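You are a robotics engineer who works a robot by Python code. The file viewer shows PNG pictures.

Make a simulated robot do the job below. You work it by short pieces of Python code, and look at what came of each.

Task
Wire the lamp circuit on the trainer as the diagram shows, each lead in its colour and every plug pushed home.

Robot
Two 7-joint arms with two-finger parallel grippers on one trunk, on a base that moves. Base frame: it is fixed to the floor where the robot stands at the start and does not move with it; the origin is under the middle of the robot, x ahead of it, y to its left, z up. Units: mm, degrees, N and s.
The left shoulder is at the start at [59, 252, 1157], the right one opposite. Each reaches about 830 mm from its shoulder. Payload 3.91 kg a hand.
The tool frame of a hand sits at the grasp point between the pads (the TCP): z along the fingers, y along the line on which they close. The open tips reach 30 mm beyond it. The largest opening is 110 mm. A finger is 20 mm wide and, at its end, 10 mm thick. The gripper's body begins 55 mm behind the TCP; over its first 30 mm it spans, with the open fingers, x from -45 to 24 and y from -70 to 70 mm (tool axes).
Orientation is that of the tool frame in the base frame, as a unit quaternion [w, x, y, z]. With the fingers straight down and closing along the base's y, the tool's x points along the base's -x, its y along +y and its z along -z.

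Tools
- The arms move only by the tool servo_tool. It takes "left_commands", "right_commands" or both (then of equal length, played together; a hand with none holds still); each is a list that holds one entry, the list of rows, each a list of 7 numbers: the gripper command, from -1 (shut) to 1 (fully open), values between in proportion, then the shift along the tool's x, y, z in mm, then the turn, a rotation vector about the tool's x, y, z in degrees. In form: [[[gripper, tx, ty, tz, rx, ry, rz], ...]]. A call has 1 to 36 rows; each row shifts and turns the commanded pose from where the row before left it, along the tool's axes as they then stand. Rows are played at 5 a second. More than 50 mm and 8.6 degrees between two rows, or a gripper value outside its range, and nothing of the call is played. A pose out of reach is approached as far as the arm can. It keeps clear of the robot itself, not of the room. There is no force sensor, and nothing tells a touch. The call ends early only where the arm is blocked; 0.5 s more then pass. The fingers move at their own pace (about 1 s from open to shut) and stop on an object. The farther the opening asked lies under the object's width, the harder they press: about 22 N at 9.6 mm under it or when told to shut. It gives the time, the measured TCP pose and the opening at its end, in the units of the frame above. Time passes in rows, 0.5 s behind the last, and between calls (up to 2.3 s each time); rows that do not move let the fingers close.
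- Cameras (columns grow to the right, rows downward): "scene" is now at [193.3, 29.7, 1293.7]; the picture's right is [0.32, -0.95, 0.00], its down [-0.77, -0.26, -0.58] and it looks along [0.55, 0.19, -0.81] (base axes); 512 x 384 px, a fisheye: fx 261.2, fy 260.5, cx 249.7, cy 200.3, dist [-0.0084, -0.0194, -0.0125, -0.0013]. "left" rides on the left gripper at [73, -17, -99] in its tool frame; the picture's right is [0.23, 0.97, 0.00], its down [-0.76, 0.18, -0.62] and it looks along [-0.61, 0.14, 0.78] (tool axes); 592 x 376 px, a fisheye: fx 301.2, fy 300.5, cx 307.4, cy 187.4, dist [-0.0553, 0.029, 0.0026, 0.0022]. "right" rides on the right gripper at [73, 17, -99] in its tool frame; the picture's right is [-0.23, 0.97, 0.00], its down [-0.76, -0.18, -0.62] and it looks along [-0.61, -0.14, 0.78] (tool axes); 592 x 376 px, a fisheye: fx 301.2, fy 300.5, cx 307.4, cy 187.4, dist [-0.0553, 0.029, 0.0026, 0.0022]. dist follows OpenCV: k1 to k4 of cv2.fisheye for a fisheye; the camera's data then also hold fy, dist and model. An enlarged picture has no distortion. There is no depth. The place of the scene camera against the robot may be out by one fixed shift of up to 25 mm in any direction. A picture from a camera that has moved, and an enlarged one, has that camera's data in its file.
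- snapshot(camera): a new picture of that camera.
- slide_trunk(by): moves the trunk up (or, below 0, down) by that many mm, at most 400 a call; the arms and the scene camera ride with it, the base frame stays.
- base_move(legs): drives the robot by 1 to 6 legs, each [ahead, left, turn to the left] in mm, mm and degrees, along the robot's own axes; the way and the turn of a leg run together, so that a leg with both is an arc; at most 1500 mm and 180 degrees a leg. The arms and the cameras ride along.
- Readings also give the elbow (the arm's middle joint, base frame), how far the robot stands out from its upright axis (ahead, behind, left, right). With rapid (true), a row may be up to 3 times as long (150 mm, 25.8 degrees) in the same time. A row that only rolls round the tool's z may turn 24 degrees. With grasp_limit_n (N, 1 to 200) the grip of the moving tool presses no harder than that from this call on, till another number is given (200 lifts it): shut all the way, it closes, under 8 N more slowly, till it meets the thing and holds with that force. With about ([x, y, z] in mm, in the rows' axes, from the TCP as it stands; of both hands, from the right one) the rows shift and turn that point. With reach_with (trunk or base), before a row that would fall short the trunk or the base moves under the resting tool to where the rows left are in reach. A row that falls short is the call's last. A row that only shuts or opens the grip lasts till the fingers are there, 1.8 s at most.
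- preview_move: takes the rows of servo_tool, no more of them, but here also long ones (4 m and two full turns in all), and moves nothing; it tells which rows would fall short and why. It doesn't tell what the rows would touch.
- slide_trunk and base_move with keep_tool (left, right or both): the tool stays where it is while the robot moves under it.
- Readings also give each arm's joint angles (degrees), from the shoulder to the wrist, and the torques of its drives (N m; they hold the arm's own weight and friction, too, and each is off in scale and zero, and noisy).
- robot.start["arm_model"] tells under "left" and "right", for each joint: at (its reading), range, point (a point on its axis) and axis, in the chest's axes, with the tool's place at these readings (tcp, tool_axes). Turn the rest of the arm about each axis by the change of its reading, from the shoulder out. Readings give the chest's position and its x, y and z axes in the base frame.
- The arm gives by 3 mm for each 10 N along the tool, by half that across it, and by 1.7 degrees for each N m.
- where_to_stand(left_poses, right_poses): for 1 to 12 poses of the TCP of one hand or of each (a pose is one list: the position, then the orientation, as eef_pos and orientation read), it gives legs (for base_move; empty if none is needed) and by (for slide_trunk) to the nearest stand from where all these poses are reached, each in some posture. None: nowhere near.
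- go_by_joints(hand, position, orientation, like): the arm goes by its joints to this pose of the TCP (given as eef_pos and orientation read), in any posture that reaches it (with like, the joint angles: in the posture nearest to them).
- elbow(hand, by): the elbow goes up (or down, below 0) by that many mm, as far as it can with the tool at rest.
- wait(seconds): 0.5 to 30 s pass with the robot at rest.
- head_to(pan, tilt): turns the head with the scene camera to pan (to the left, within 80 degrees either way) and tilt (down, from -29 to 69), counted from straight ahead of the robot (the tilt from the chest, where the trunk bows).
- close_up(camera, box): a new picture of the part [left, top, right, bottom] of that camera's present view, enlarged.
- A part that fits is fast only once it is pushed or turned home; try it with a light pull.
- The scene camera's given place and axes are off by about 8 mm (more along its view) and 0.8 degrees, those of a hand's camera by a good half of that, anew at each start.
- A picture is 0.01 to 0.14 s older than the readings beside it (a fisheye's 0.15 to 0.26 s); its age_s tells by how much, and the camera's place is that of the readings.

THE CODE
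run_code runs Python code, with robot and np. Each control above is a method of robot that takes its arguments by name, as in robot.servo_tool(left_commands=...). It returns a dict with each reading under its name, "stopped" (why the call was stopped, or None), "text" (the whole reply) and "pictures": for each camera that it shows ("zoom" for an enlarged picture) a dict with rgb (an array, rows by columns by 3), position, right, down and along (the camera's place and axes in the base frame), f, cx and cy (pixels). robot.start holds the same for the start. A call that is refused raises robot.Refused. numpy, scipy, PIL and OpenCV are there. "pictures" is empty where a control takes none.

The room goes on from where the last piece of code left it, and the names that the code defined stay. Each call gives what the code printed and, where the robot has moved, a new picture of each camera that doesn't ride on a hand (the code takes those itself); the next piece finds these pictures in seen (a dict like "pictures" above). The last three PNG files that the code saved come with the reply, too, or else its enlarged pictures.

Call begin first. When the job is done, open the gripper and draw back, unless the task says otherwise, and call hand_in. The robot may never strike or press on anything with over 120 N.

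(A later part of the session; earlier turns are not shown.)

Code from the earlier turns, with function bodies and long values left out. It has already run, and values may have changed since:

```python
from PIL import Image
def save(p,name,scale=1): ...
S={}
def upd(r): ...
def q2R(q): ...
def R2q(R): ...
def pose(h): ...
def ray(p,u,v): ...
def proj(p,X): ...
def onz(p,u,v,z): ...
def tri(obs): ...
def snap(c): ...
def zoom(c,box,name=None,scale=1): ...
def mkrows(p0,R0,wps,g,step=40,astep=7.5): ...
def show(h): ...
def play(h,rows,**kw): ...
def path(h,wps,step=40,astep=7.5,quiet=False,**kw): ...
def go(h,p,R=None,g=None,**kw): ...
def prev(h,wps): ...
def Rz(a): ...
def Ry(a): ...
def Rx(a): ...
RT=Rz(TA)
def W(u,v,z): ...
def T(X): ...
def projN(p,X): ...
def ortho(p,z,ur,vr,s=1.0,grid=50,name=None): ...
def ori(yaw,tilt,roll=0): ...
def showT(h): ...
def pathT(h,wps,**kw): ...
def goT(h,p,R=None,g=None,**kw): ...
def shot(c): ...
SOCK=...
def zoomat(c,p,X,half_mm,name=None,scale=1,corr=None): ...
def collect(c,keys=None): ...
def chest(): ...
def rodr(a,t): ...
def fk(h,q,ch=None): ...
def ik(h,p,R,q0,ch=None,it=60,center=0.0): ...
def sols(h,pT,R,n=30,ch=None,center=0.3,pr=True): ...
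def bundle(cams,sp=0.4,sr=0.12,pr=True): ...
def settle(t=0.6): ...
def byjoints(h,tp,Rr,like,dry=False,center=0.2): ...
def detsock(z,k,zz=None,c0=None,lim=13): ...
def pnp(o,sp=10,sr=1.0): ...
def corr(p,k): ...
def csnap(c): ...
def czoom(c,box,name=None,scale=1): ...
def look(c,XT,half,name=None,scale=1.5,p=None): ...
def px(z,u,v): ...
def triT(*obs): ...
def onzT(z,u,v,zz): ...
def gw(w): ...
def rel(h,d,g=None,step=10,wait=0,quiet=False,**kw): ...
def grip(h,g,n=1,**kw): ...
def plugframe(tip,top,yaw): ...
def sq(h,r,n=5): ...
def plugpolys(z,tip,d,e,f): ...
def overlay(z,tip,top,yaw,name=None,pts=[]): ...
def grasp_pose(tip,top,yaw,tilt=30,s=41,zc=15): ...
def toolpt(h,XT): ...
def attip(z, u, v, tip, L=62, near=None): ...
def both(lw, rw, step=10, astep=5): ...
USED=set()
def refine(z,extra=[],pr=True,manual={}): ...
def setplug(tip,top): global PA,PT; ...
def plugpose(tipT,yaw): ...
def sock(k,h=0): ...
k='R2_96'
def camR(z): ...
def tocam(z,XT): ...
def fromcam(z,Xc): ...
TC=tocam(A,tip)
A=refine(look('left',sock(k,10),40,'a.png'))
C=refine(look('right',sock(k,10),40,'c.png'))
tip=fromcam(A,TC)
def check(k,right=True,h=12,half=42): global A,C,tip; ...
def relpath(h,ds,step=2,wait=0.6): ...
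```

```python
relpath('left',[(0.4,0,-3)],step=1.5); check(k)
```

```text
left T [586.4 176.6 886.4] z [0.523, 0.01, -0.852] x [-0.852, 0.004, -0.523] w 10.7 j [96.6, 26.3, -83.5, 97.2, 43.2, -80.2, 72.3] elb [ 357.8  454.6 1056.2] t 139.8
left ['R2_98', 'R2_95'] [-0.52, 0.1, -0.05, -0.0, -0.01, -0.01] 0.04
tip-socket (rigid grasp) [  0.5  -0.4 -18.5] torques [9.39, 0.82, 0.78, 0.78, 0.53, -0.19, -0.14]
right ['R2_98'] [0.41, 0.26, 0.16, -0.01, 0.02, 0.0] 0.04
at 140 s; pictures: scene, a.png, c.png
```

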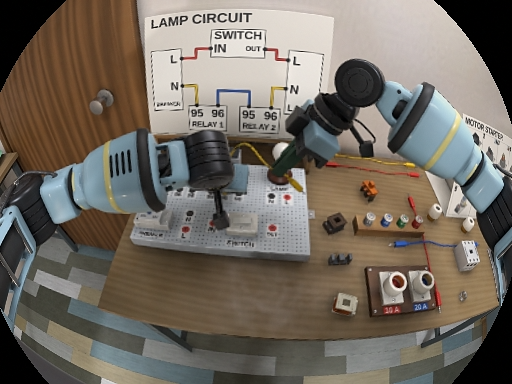

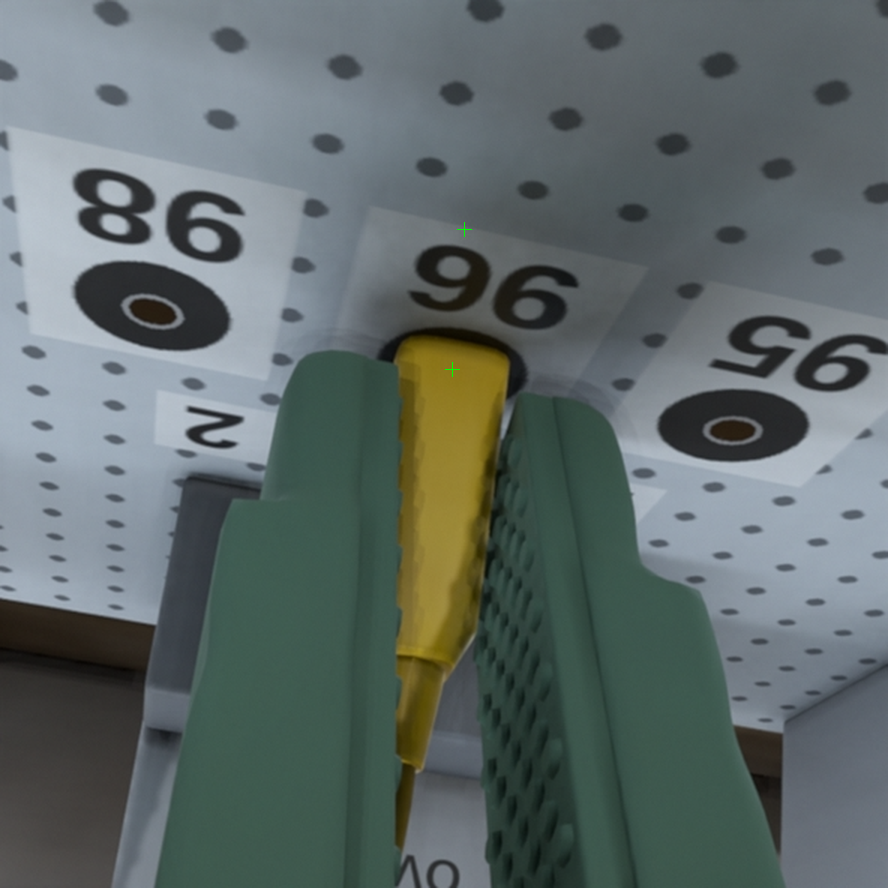

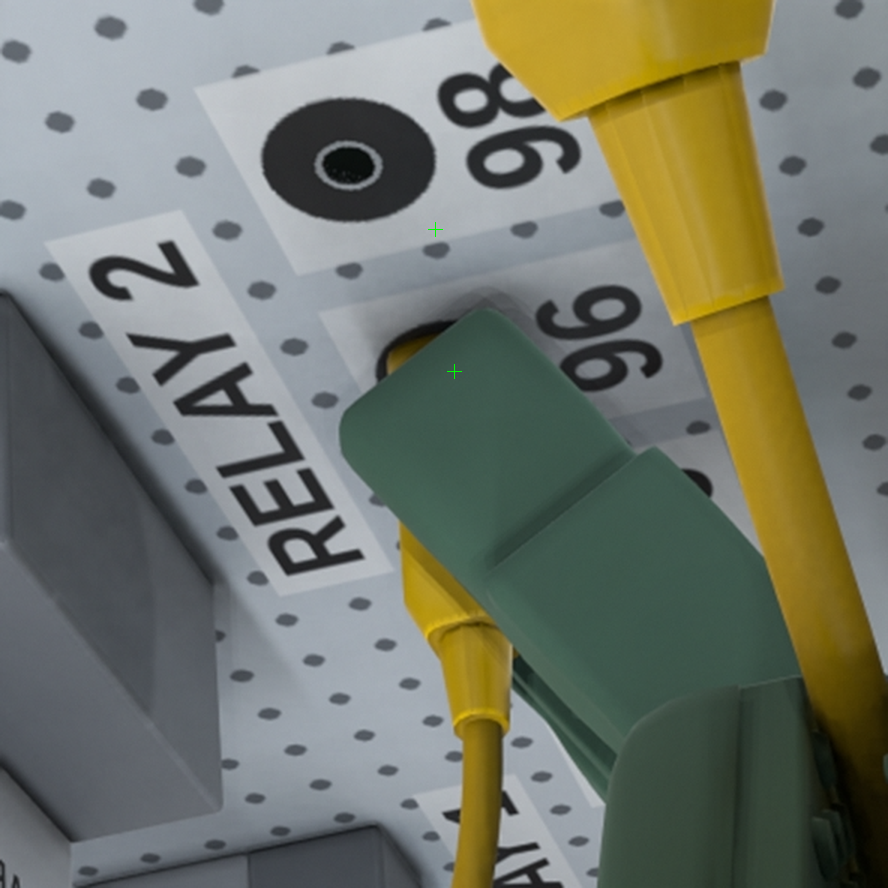

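```python
relpath('left',[(-1.5,0,9)],step=3); check(k,right=False)
grip('left',gw(22),2)
relpath('left',[(-15,0,15),(-35,0,20)],step=8)
USED.add(k)
A=refine(look('left',sock(k,20),45,'a.png')); C=refine(look('right',sock(k,20),45,'c.png'))
overlay(A,sock(k,-18),sock(k,44),0,'a.png'); overlay(C,sock(k,-18),sock(k,44),0,'c.png');
```

```text
left T [586.8 176.7 886.6] z [0.514, 0.006, -0.858] x [-0.858, 0.005, -0.513] w 10.8 j [96.6, 26.4, -83.2, 97.2, 43.9, -80.4, 72.0] elb [ 356.3  452.8 1056.7] t 141.4
left ['R2_98', 'R2_95'] [0.06, -0.2, -0.31, -0.0, -0.01, 0.06] 0.26
tip-socket (rigid grasp) [  0.4  -0.4 -18.4] torques [16.07, 1.41, 5.28, 2.26, -0.57, -0.8, -0.15]
width 21.8
left T [537.4 176.4 919.7] z [0.505, 0.01, -0.863] x [-0.863, 0.011, -0.505] w 21.8 j [97.7, 29.2, -81.2, 109.6, 45.7, -89.4, 77.1] elb [ 354.   471.4 1064.4] t 145.0
left ['R2_98'] [0.13, 0.01, 0.02, -0.0, 0.0, 0.0] 0.01
right ['R2_98'] [-0.7, -2.19, -0.62, 0.06, -0.03, -0.0] 0.12
at 145 s; pictures: scene, a.png, c.png
```

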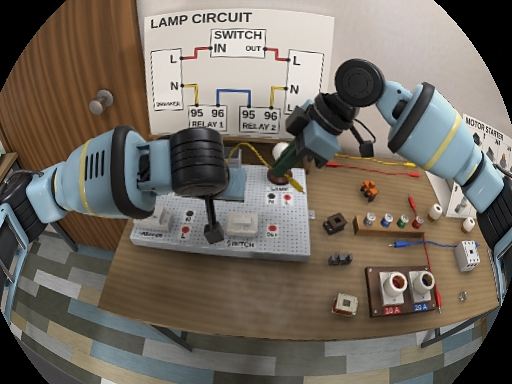

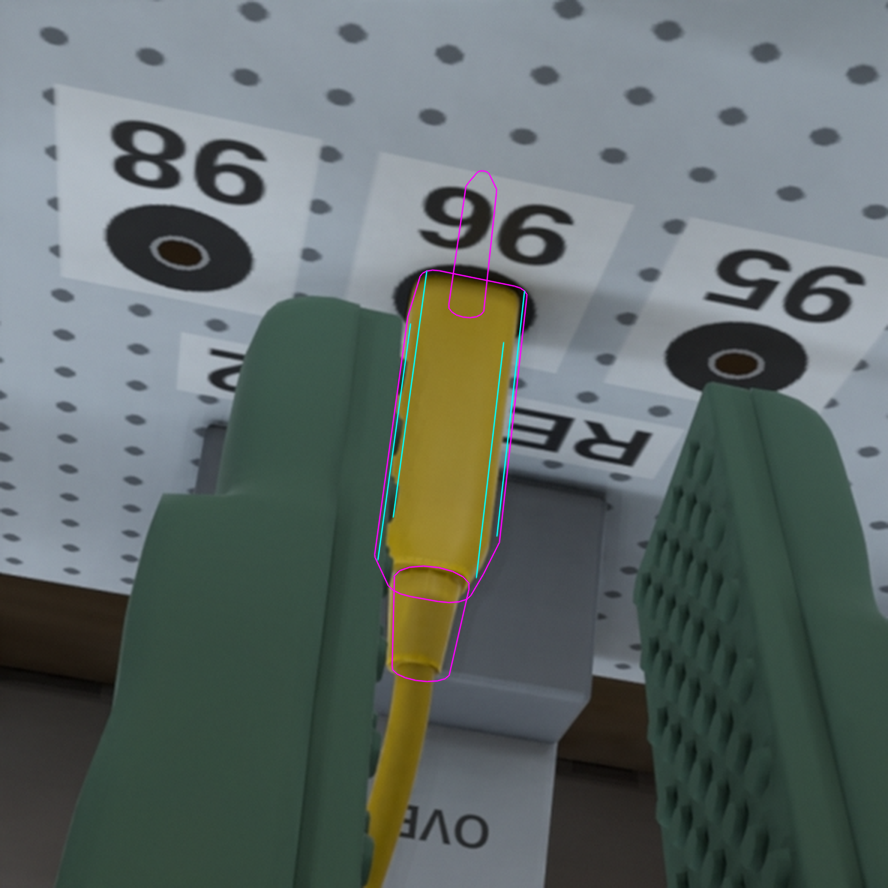

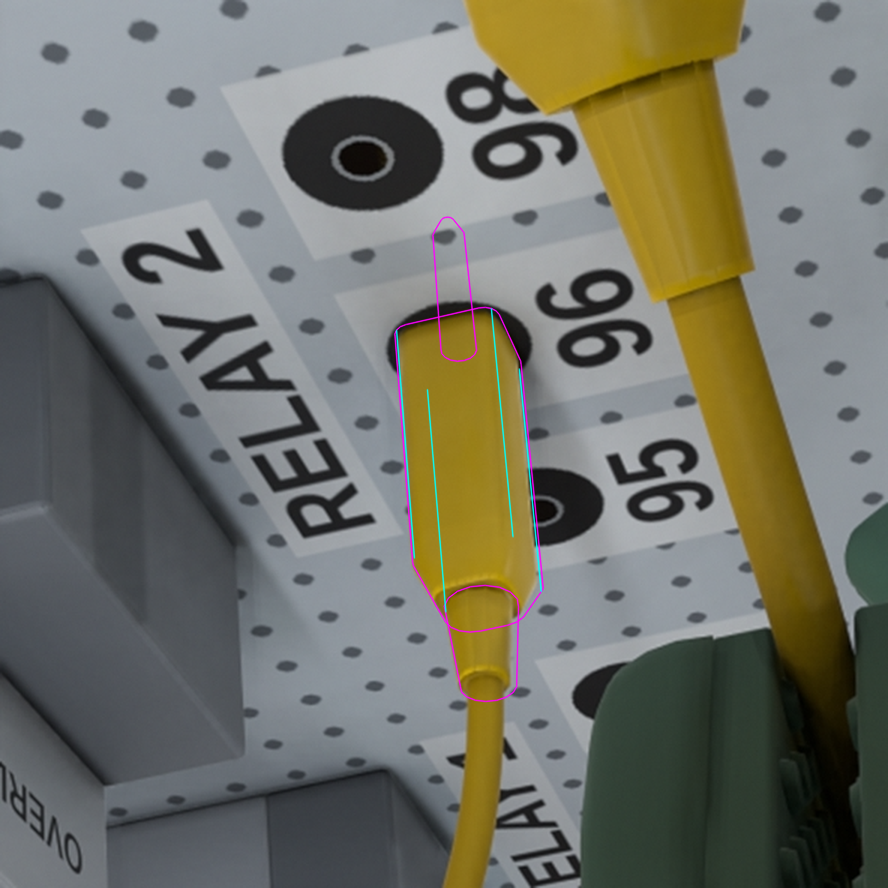

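```python
def handboxes(h,w):
    sg=-1 if h=='left' else 1; B_=[]
    for s in(1,-1):
        for (x,y,z,n) in[((-10,10),10,(10,30),'tip'),((-11,11),16,(-10,10),'mid'),((-12,12),23,(-55,-10),'fbase')]:
            B_.append((n,np.array([x,sorted([s*w/2,s*(w/2+y)]),z],float)))
    B_+=[('body',np.array([(-24,24),(-70,70),(-115,-55)],float)),('box',np.array([(-62,-24),(-22,22),(-140,-82)],float)),('wrist',np.array([(-46,46),(-46,46),(-240,-115)],float)),
         ('cam',np.array([(58,108),(sg*19-22,sg*19+22),(-135,-87)],float)),('camarm',np.array([(30,80),(-15,25) if sg>0 else (-25,15),(-165,-120)],float))]
    return B_
def boxpts(b,st=4):
    g=[np.linspace(lo,hi,max(2,int((hi-lo)/st)+1)) for lo,hi in b]; P=np.stack(np.meshgrid(*g,indexing='ij'),-1); m=np.zeros(P.shape[:3],bool)
    m[[0,-1]]=1; m[:,[0,-1]]=1; m[:,:,[0,-1]]=1; return P[m]
def sdf(P,b):
    q=np.maximum(b[:,0]-P,P-b[:,1]); return np.linalg.norm(np.maximum(q,0),axis=1)+np.minimum(q.max(1),0)
def handpts(h,pT,R,w): return [(n,boxpts(b)@(RT.T@R).T+pT) for n,b in handboxes(h,w)]
def hh(lp,lR,lw,rp,rR,rw):
    out=[]; Rr=RT.T@rR
    for n,P in handpts('left',np.array(lp),lR,lw):
        Q=(P-rp)@Rr
        for m,b in handboxes('right',rw): out.append((round(float(sdf(Q,b).min()),1),n,m))
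    return sorted(set(out))[:3]
ENV={'table':[(290,826),(-900,400),(780,821.2)],'board':[(455,712),(-15,368),(821,849)],'switch':[(482,545),(92,162),(849,874)],'breaker':[(483,548),(283,372),(849,900)],
     'relay1':[(638,700),(255,320),(849,925)],'relay2':[(638,700),(145,210),(849,925)],'lamp':[(632,695),(20,83),(849,955)],'diagram':[(765,830),(-35,400),(821,1250)],'stand':[(712,826),(-30,-10),(821,930)],
     'rack':[(525,570),(-320,-125),(821,878)],'fusebase':[(330,440),(-310,-130),(821,880)],'coil1':[(325,385),(-105,-50),(821,860)],'coil2':[(520,575),(-108,-48),(821,862)],'core':[(440,465),(-108,-55),(821,850)],
     'orange':[(625,690),(-205,-160),(821,870)],'contactor':[(420,485),(-490,-420),(821,880)],'cap1':[(570,615),(-400,-358),(821,872)],'cap2':[(535,580),(-535,-490),(821,872)],'poster':[(600,800),(-800,-440),(821,1080)],'wall':[(835,900),(-1000,1000),(0,2000)]}
def he(h,pT,R,w,n=3,skip=()):
    env=dict(ENV)
    for k in USED: env['plug'+k]=[(SOCK[k][0]-7,SOCK[k][0]+7),(SOCK[k][1]-7,SOCK[k][1]+7),(849,893)]
    out={}
    for nm,P in handpts(h,np.array(pT,float),R,w):
        for m,b in env.items():
            if m in skip: continue
            d=round(float(sdf(P,np.array(b,float)).min()),1)
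            if m not in out or d<out[m][0]: out[m]=(d,nm,m)
    return sorted(out.values())[:n]
def cur(h): p,R=pose(h); return T(p),R,S[h+'_gripper_width']
print(hh(*cur('left'),*cur('right')),he('left',*cur('left')),he('right',*cur('right')))
lp=np.array([490,150,945.]); lR=ori(-25,35); rp=np.array([555,75,982.]); rR=ori(90,45)
print(hh(lp,lR,60,rp,rR,3),he('left',lp,lR,60),he('right',rp,rR,3))
goT('left',(495,176,945),ori(-10,33),gw(60),step=15)
both([(lp,lR)],[(rp,rR)]); settle(1)
A=look('left',(555,70,920),60,'a.png'); B=look('scene',(555,70,920),60,'b.png'); C=look('right',(555,70,920),50,'c.png')
```

```text
[(29.7, 'body', 'tip'), (37.0, 'body', 'tip'), (38.9, 'body', 'mid')] [(14.5, 'tip', 'switch'), (34.2, 'tip', 'plugR2_96'), (39.5, 'tip', 'board')] [(67.7, 'mid', 'lamp'), (99.4, 'tip', 'switch'), (112.0, 'tip', 'relay2')]
[(56.1, 'tip', 'tip'), (59.3, 'mid', 'tip'), (62.4, 'body', 'body')] [(40.7, 'tip', 'switch'), (65.7, 'tip', 'board'), (72.8, 'tip', 'plugR2_96')] [(49.4, 'body', 'lamp'), (79.8, 'tip', 'switch'), (93.2, 'tip', 'relay2')]
left T [494.1 175.4 946.5] z [0.542, -0.09, -0.836] x [-0.823, 0.144, -0.549] w 59.8 j [99.2, 34.4, -81.0, 122.2, 46.2, -88.5, 74.9] elb [ 338.2  498.5 1075.9] t 146.2
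left T [491.3 150.3 944.8] z [0.522, -0.241, -0.819] x [-0.742, 0.346, -0.574] w 59.8 j [98.6, 35.0, -81.6, 122.3, 47.1, -79.1, 62.1] elb [ 336.7  499.  1073. ] t 147.5
right T [554.4  75.  982.4] z [0.001, 0.712, -0.702] x [0.003, -0.702, -0.712] w 3.0 j [97.2, 26.4, -69.6, 86.3, 99.6, -63.5, -38.7] elb [ 360.  -293.7 1064.5] t 147.5
at 148 s; pictures: scene, a.png, b.png, c.png
```

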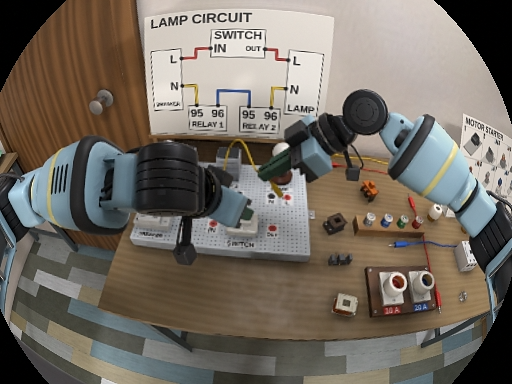

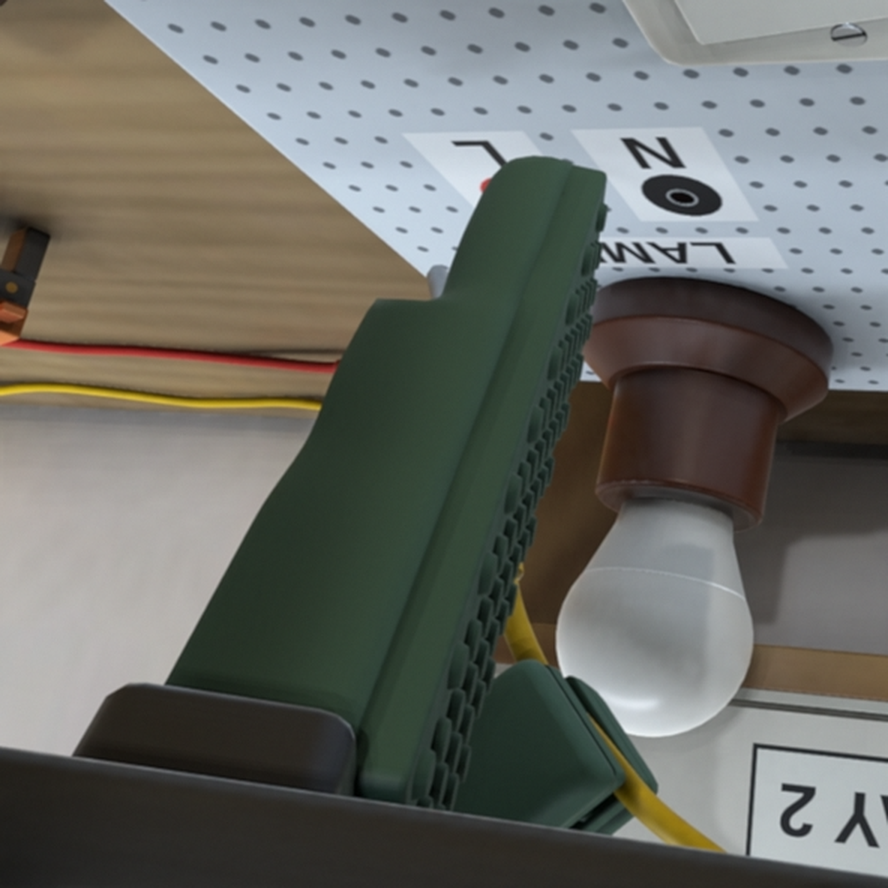

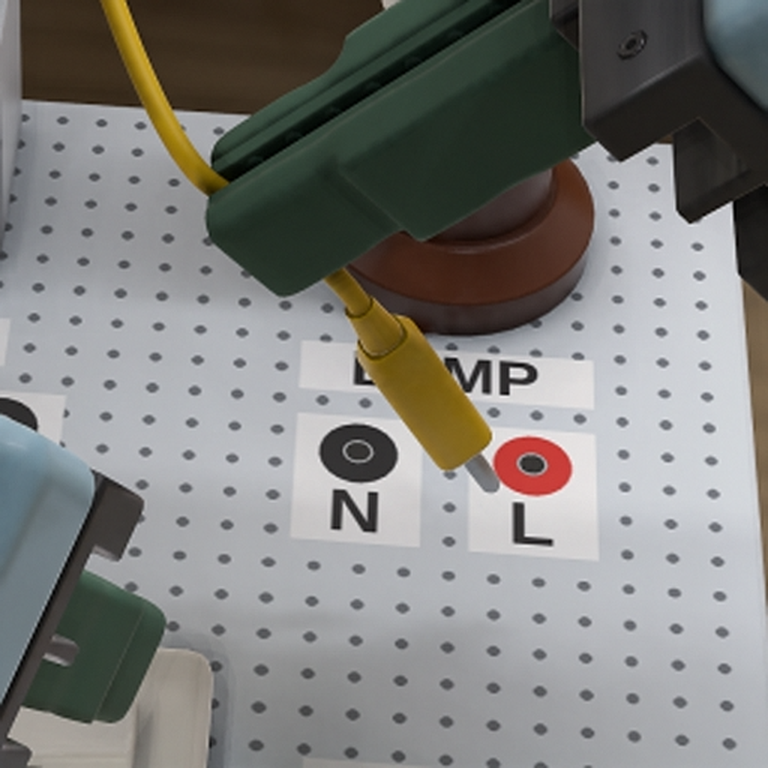

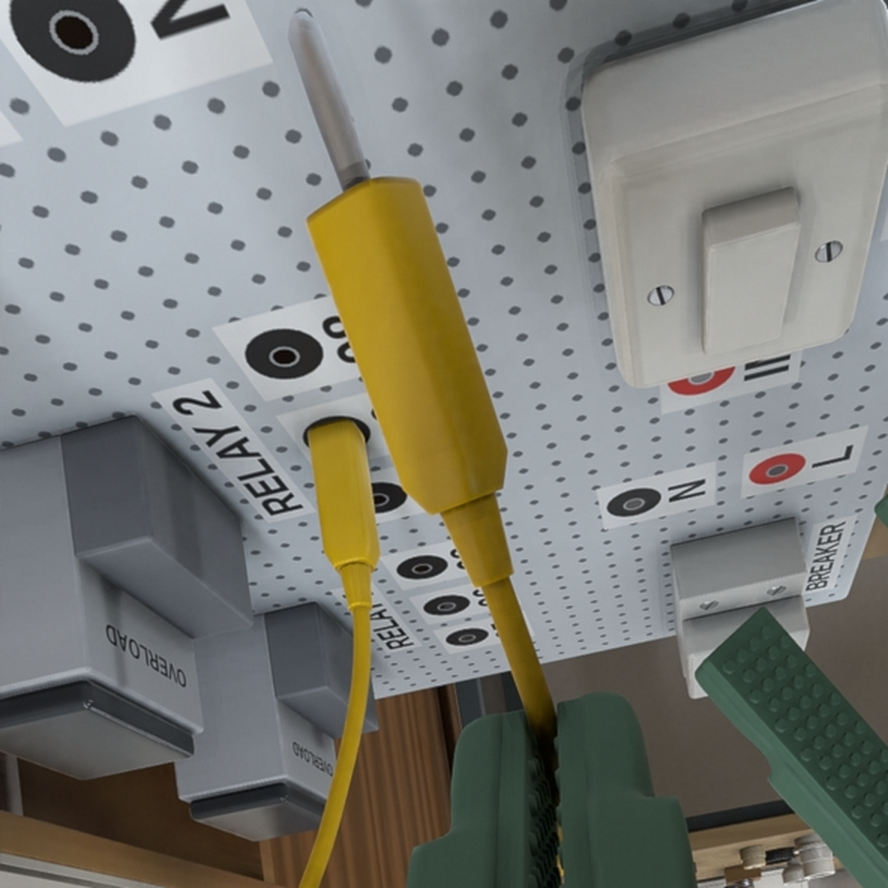

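```python
B=refine(B); C=refine(C)
tip,e1=triT((B,494,489),(C,299,11)); top,e2=triT((B,358,305),(C,491,579)); print(tip,e1,top,e2,np.linalg.norm(tip-top))
ims=[overlay(C,tip,top,y)[0:620,230:590] for y in(-45,-30,-15,15)]
Image.fromarray(np.hstack(ims)).save('c.png')
for yaw in(0,-15,-30,-45):
  for tilt in(30,35,40):
    gp,gR,e=grasp_pose(tip,top,yaw,tilt,s=35,zc=22)
    print(yaw,tilt,gp,hh(gp,gR,26,*cur('right')[:2],3)[:2],hh(gp,gR,12,*cur('right')[:2],14)[:2],he('left',gp,gR,26,2))
```

```text
scene ['LN', 'LL'] [-0.01, -0.13, 0.02, 0.01, -0.0, -0.0] 0.06
right ['BL', 'BN', 'R2_98', 'R1_98', 'R1_96', 'R1_95'] [-1.1, -0.75, 0.77, 0.06, -0.01, -0.01] 0.15
[563.6  45.3 884.5] [0.2, 0.2] [556.8  75.1 938.6] [0.1, 0.1] 62.14156647205433
0 30 [546.7  70.6 930.5] [(-3.6, 'body', 'fbase'), (-1.9, 'body', 'body')] [(-9.1, 'body', 'fbase'), (-2.1, 'fbase', 'mid')] [(27.2, 'tip', 'switch'), (44.0, 'tip', 'board')]
0 35 [545.2  70.  929.4] [(-2.0, 'body', 'body'), (2.9, 'body', 'fbase')] [(-2.6, 'body', 'fbase'), (-2.0, 'body', 'body')] [(27.6, 'tip', 'switch'), (43.8, 'tip', 'board')]
0 40 [543.8  69.4 928.3] [(-1.7, 'body', 'body'), (8.5, 'fbase', 'fbase')] [(-1.7, 'body', 'body'), (3.7, 'body', 'fbase')] [(27.6, 'mid', 'switch'), (43.7, 'tip', 'board')]
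-15 30 [547.   72.9 929.3] [(3.8, 'body', 'fbase'), (4.0, 'fbase', 'mid')] [(-0.8, 'body', 'fbase'), (0.0, 'fbase', 'mid')] [(29.4, 'tip', 'switch'), (44.3, 'tip', 'board')]
-15 35 [545.6  72.6 928.1] [(8.5, 'fbase', 'mid'), (10.3, 'body', 'fbase')] [(4.6, 'fbase', 'mid'), (4.7, 'fbase', 'tip')] [(28.4, 'mid', 'switch'), (44.2, 'tip', 'board')]
-15 40 [544.2  72.3 926.7] [(13.0, 'fbase', 'mid'), (14.5, 'body', 'body')] [(8.3, 'fbase', 'tip'), (8.7, 'fbase', 'tip')] [(27.1, 'mid', 'switch'), (44.2, 'tip', 'board')]
-30 30 [548.   75.2 928.1] [(8.1, 'fbase', 'tip'), (8.3, 'fbase', 'mid')] [(0.1, 'fbase', 'tip'), (4.5, 'fbase', 'mid')] [(32.5, 'mid', 'switch'), (45.3, 'tip', 'board')]
-30 35 [546.7  75.3 926.7] [(11.7, 'fbase', 'tip'), (12.5, 'fbase', 'mid')] [(3.9, 'fbase', 'tip'), (8.8, 'fbase', 'mid')] [(31.2, 'mid', 'switch'), (45.4, 'tip', 'board')]
-30 40 [545.4  75.2 925.3] [(15.1, 'fbase', 'tip'), (16.7, 'fbase', 'mid')] [(7.3, 'fbase', 'tip'), (11.6, 'fbase', 'tip')] [(30.0, 'mid', 'switch'), (42.2, 'cam', 'board')]
-45 30 [549.6  77.3 927.2] [(8.1, 'fbase', 'tip'), (11.0, 'body', 'tip')] [(0.9, 'fbase', 'tip'), (8.4, 'body', 'tip')] [(35.7, 'cam', 'switch'), (41.5, 'cam', 'board')]
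-45 35 [548.6  77.8 925.6] [(11.1, 'fbase', 'tip'), (13.6, 'body', 'tip')] [(4.3, 'fbase', 'tip'), (10.3, 'body', 'tip')] [(29.2, 'cam', 'board'), (29.8, 'cam', 'switch')]
-45 40 [547.6  78.  924. ] [(13.9, 'fbase', 'tip'), (18.2, 'body', 'tip')] [(8.1, 'fbase', 'tip'), (14.3, 'body', 'tip')] [(17.4, 'cam', 'board'), (24.5, 'cam', 'switch')]
at 148 s; pictures: c.png
```

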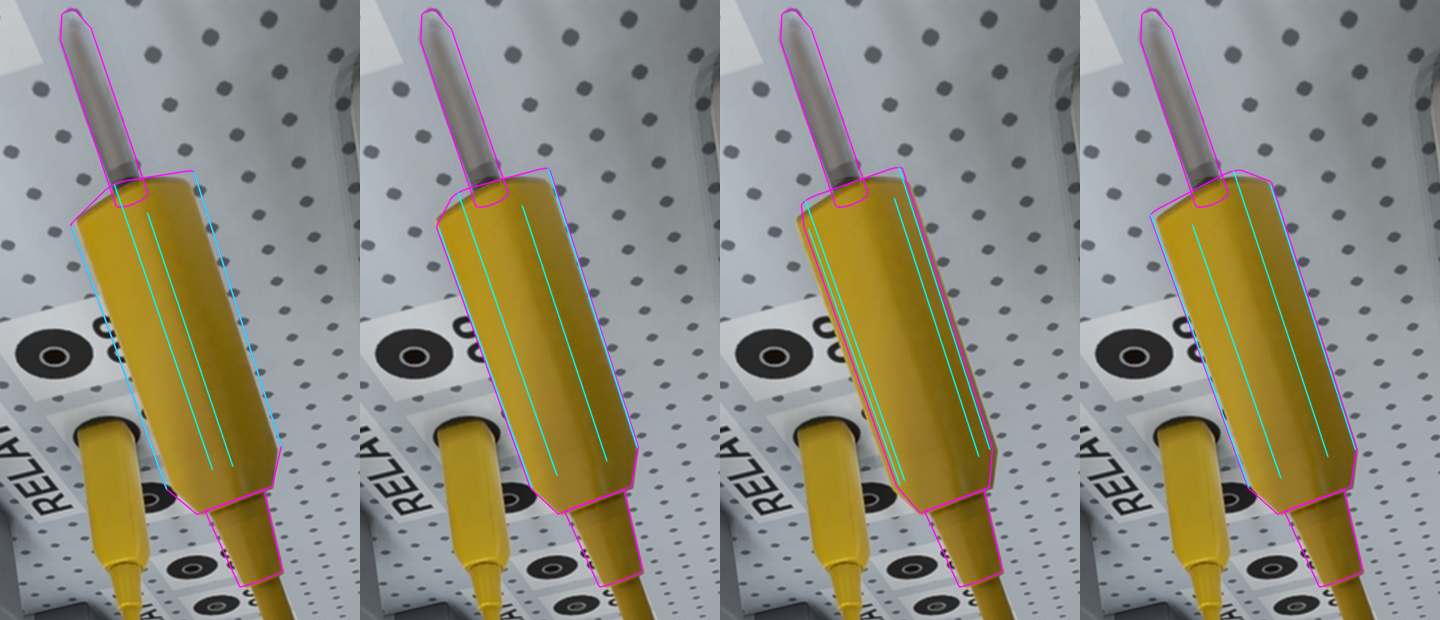

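```python
gp,gR,e=grasp_pose(tip,top,-13,36,s=35,zc=22)
print(hh(gp,gR,26,*cur('right')[:2],3),hh(gp-e*45,gR,26,*cur('right')[:2],3),he('left',gp-e*45,gR,26))
print(ik('left',W(*gp),gR,S['left_joint angles'])[:3])
goT('left',gp-e*45,gR,gw(27),step=12,astep=5); settle()
goT('left',gp-e*15,gR,step=8); settle(0.8)
A=refine(look('left',(tip+top)/2,50)); C=refine(look('right',(tip+top)/2,50))
overlay(A,tip,top,15,'a.png'); overlay(C,tip,top,15,'c.png');
B=look('scene',(540,75,950),90,'b.png')
```

```text
[(8.9, 'fbase', 'mid'), (9.2, 'body', 'body'), (10.2, 'fbase', 'fbase')] [(27.8, 'body', 'body'), (45.7, 'fbase', 'mid'), (45.7, 'mid', 'tip')] [(14.4, 'tip', 'switch'), (35.5, 'tip', 'board'), (63.3, 'tip', 'table')]
(array([ 85.3,  26.4, -75.5, 110.6,  25.4, -61.3,  85.5]), np.float64(4.216043675471209e-06), np.float64(33.36712693762544))
left T [500.5  78.4 918.6] z [0.658, -0.462, -0.595] x [-0.727, -0.181, -0.663] w 26.8 j [82.6, 28.8, -77.3, 119.2, 20.8, -65.8, 90.1] elb [323.2 469.  991.5] t 150.3
left T [529.9  72.4 926.1] z [0.664, -0.459, -0.59] x [-0.72, -0.181, -0.67] w 26.8 j [84.4, 27.2, -76.0, 113.6, 23.6, -62.9, 86.9] elb [ 332.2  460.4 1000.1] t 152.1
left ['LN', 'LL'] [-0.19, 0.17, -0.62, -0.0, -0.0, -0.02] 0.29
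right ['LN', 'R2_98', 'R1_98', 'R1_96', 'R1_95'] [-1.16, -0.64, 0.86, 0.09, 0.02, -0.03] 0.22
at 153 s; pictures: scene, a.png, c.png, b.png
```

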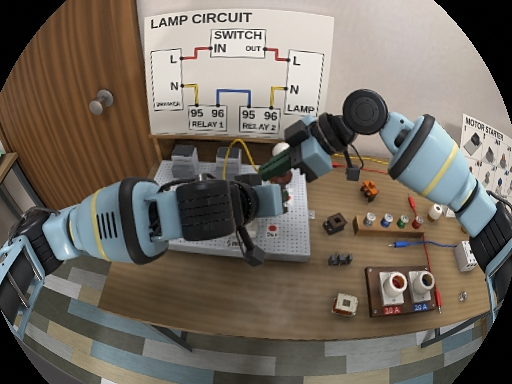

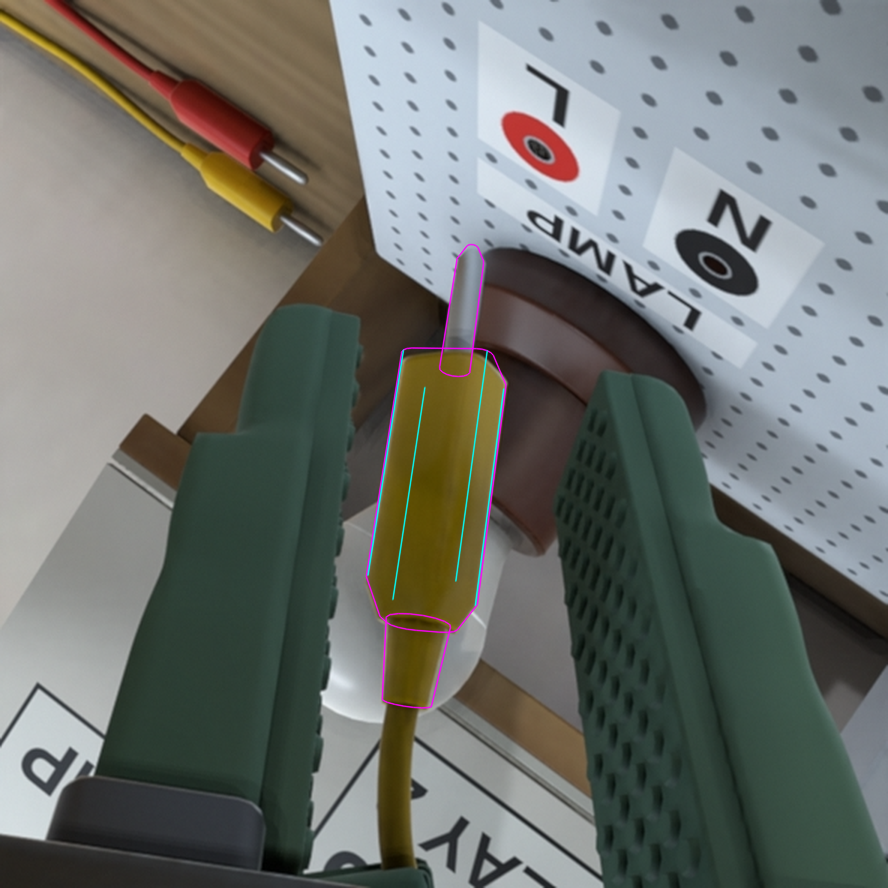

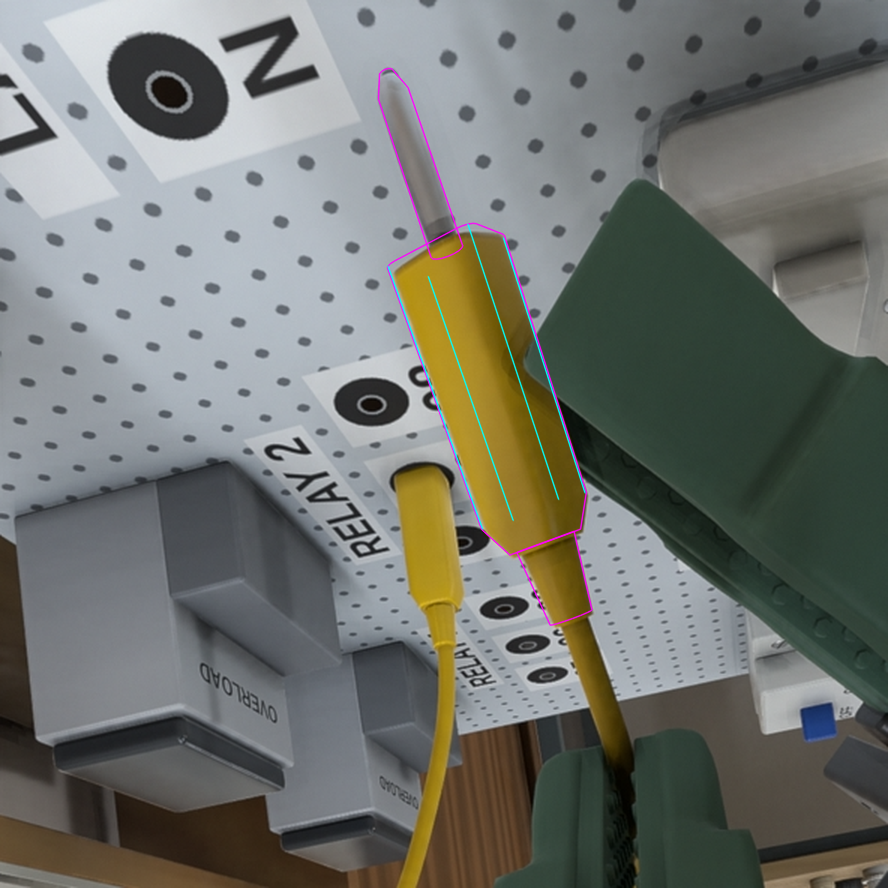

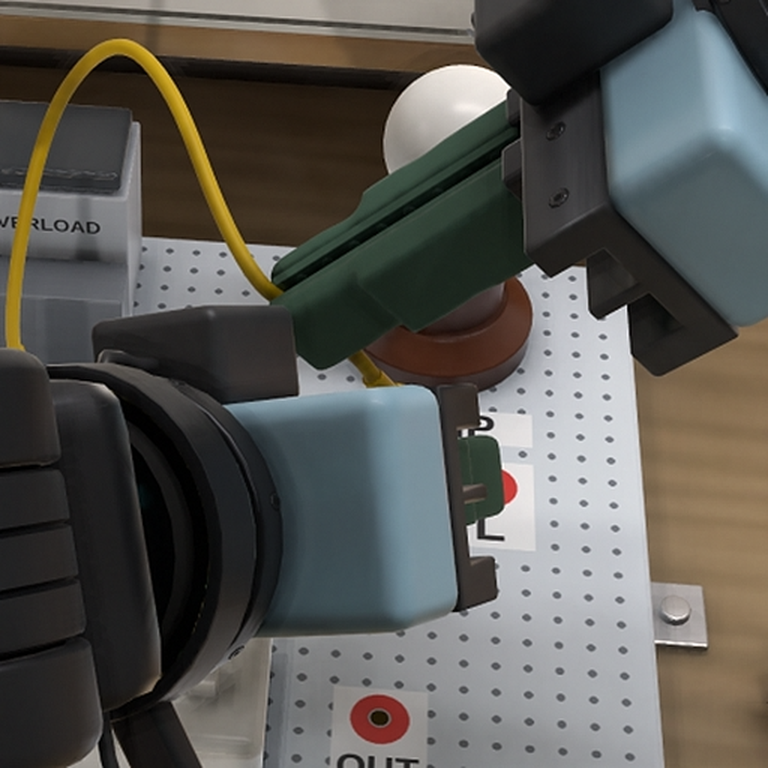

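```python
goT('left',gp,gR,step=5); settle()
print(toolpt('left',tip),toolpt('left',top))
grip('left',gw(18)); grip('left',-1,2); settle()
A=refine(look('left',(tip+top)/2,50,'a.png')); C=refine(look('right',(tip+top)/2,50,'c.png'))
```

```text
left T [546.8  72.9 927.2] z [0.663, -0.459, -0.591] x [-0.722, -0.181, -0.668] w 26.8 j [85.2, 26.4, -75.4, 110.5, 25.3, -61.2, 85.2] elb [ 332.7  451.9 1004. ] t 154.0
[21.3 -1.1 49.3] [-15.4  -1.   -0.9]
width 18.1
width 12.7
left ['LN', 'LL'] [-0.24, -0.16, 0.59, -0.01, -0.0, -0.01] 0.21
right ['LN', 'R1_98', 'R1_96', 'R1_95'] [-1.06, -0.59, 0.85, 0.1, 0.0, -0.03] 0.18
at 157 s; pictures: scene, a.png, c.png
```

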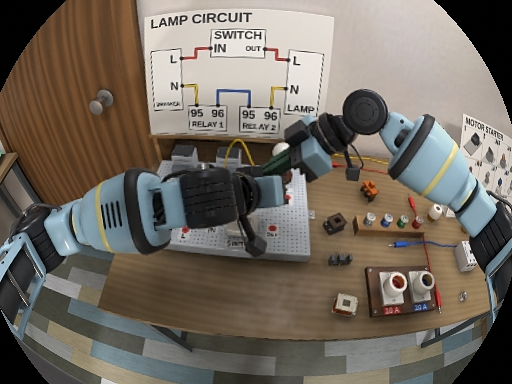

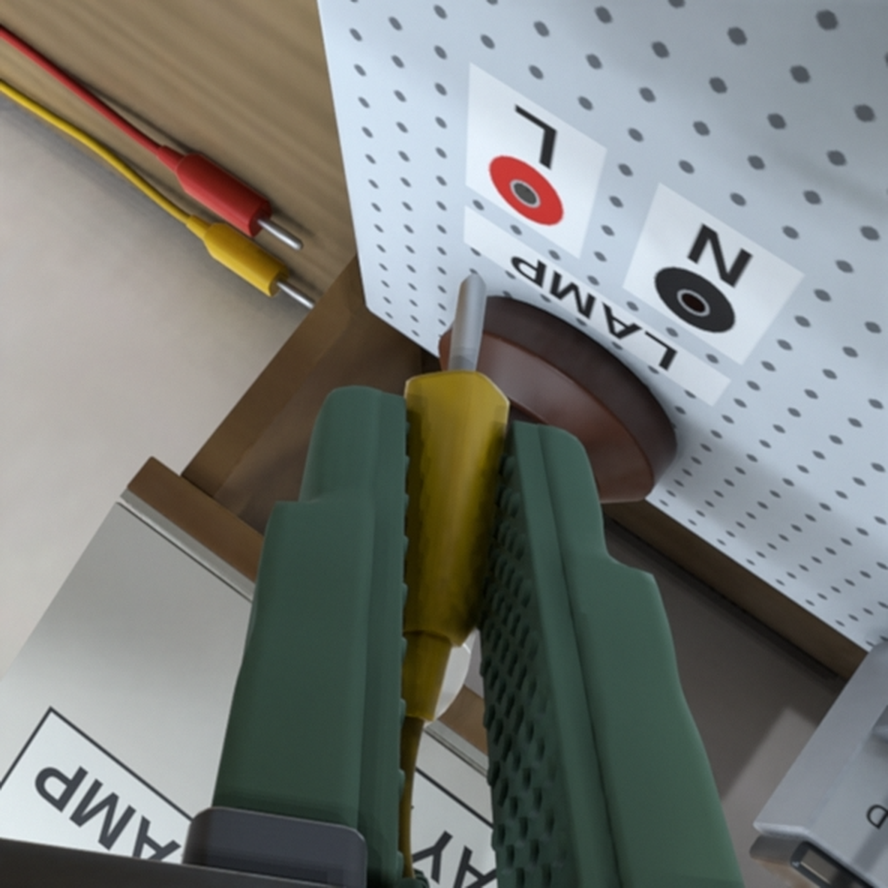

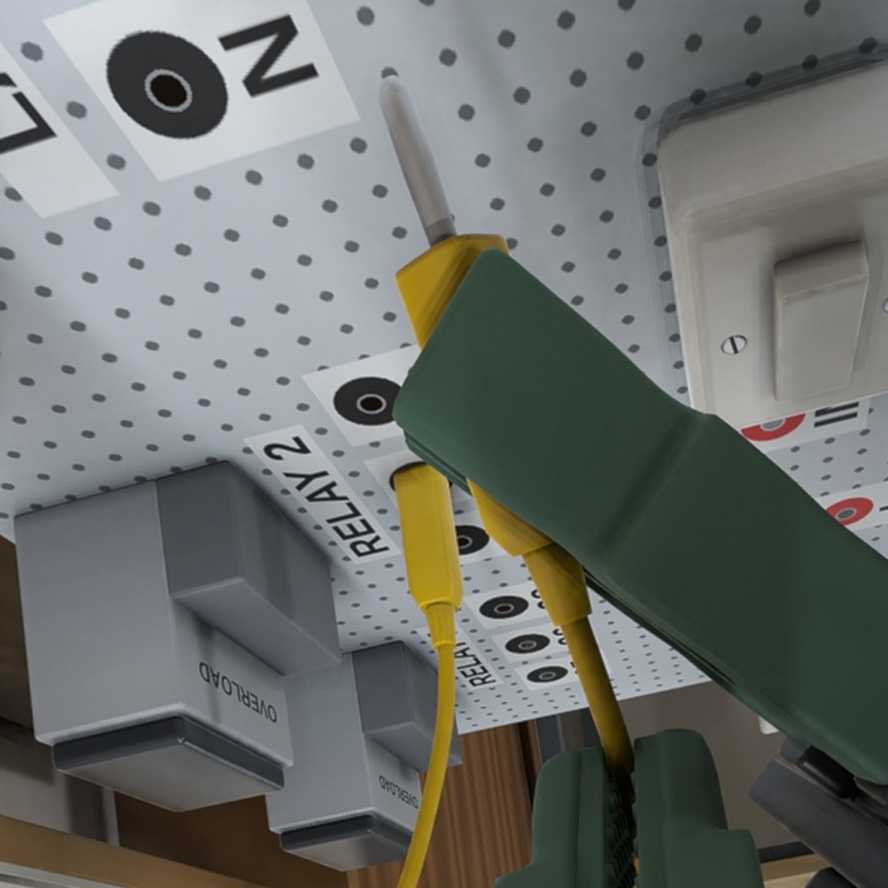

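```python
def release_right(back=45):
    grip('right',gw(11),2); p,R=pose('right'); path('right',[(p-R[:,2]*12,R),(p-R[:,2]*back,R)],step=8,quiet=True); showT('right')
release_right()
k='LN'
rp=sock(k)+[-15,-125,120]; print(he('right',rp,ori(90,30),60))
pathT('right',[((556,-10,1010),ori(90,35)),(rp,ori(90,30),gw(60))],step=15); settle()
A=refine(look('left',(tip+top)/2,50,'a.png')); C=refine(look('right',(tip+top)/2,50,'c.png'))
```

```text
width 10.8
right T [ 555.9   43.3 1013.8] z [0.005, 0.711, -0.703] x [0.003, -0.703, -0.711] w 10.8 j [99.0, 30.4, -66.8, 88.5, 102.4, -67.4, -38.9] elb [ 348.4 -318.3 1081.2] t 159.2
[(52.0, 'tip', 'lamp'), (76.0, 'tip', 'coil2'), (86.8, 'tip', 'stand')]
right T [586.7 -55.7 968.8] z [-0.011, 0.496, -0.868] x [-0.001, -0.868, -0.496] w 60.0 j [101.7, 34.2, -71.3, 79.9, 99.1, -78.7, -47.7] elb [ 345.1 -335.  1094.3] t 161.4
left ['LN', 'LL'] [-0.25, -0.15, 0.58, -0.01, -0.0, -0.01] 0.21
right ['R2_98', 'R1_95'] [-0.18, -0.23, -0.11, -0.0, -0.02, 0.01] 0.12
at 162 s; pictures: scene, a.png, c.png
```

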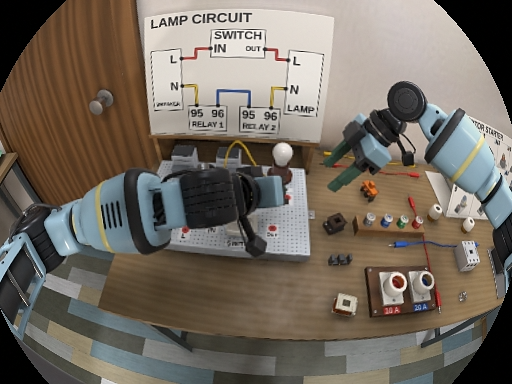

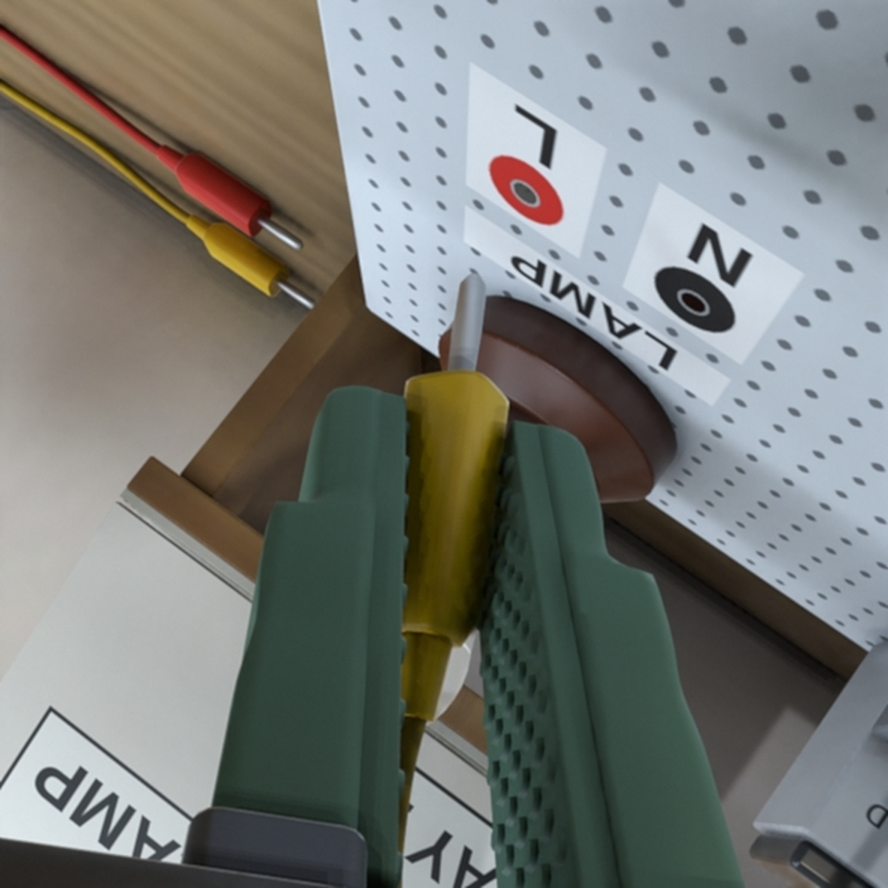

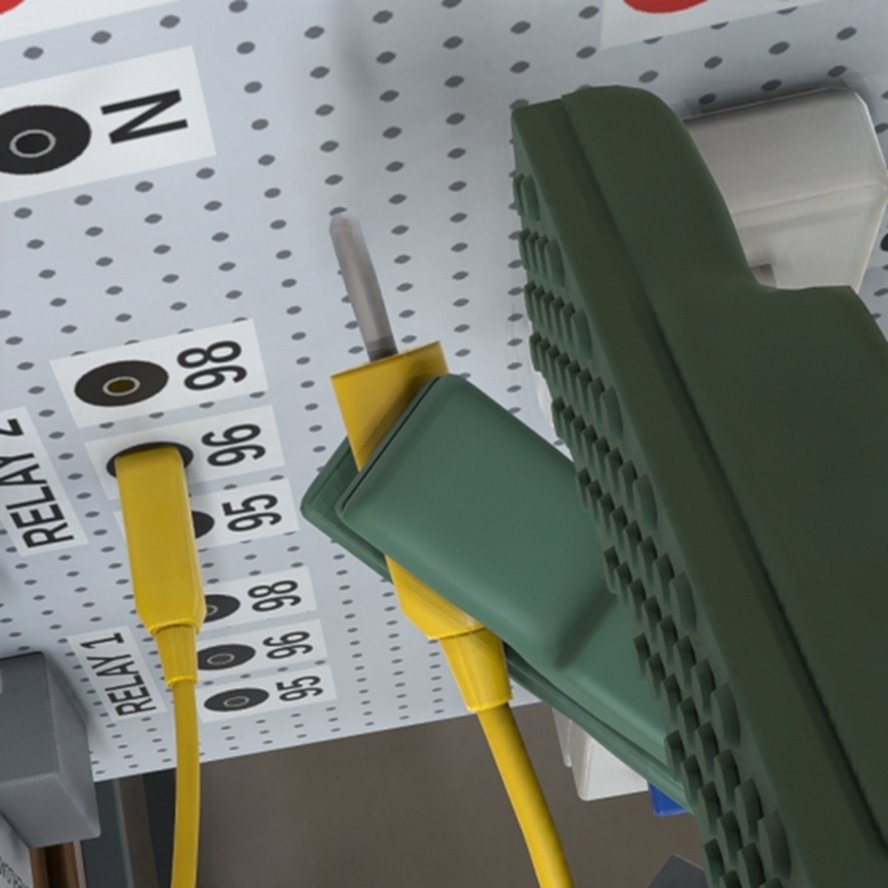

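```python
tip,e1=triT((A,474,274),(C,341,213)); top,e2=triT((A,413,717),(C,491,706)); print(tip,e1,top,e2,np.linalg.norm(tip-top))
setplug(tip,top); TC=tocam(A,tip); TC2=tocam(A,top)
lp,lR=plugpose(sock(k,30)+[-15,0,0],-5); lp2,_=plugpose(sock(k,10),-5); lp3,_=plugpose(sock(k,-18),-5)
print(he('left',lp3,lR,12),hh(lp2,lR,12,*cur('right')))
pathT('left',[(lp,lR),(lp2,lR)],step=8,astep=4); settle(0.8)
check(k,h=20); print(fromcam(A,TC2)-tip)
```

```text
[563.5  46.4 884.4] [0.1, 0.1] [556.6  76.3 938.5] [0.2, 0.2] 62.266316860688036
PT [21.1 -0.2 48.8] PA [0.585, -0.002, 0.811] angle 35.8
[(3.7, 'tip', 'board'), (14.7, 'tip', 'lamp'), (31.3, 'cam', 'switch')] [(36.2, 'body', 'tip'), (44.0, 'body', 'mid'), (53.0, 'body', 'fbase')]
left T [589.1  70.9 912.3] z [0.587, -0.053, -0.808] x [-0.805, 0.067, -0.589] w 12.7 j [97.6, 12.0, -82.4, 90.2, 38.3, -82.1, 73.1] elb [ 378.6  372.1 1055.9] t 164.7
left ['LN', 'LL'] [-0.66, 1.34, 0.32, -0.02, -0.02, 0.01] 0.17
tip-socket (rigid grasp) [-0.7 -0.4  9.7] torques [17.96, -1.12, 6.28, 3.07, -0.8, -0.09, -0.12]
right ['LN', 'LL'] [-0.25, -0.04, -0.01, 0.0, -0.01, -0.0] 0.04
[-0.4  0.4 62.3]
at 166 s; pictures: scene, a.png, c.png
```

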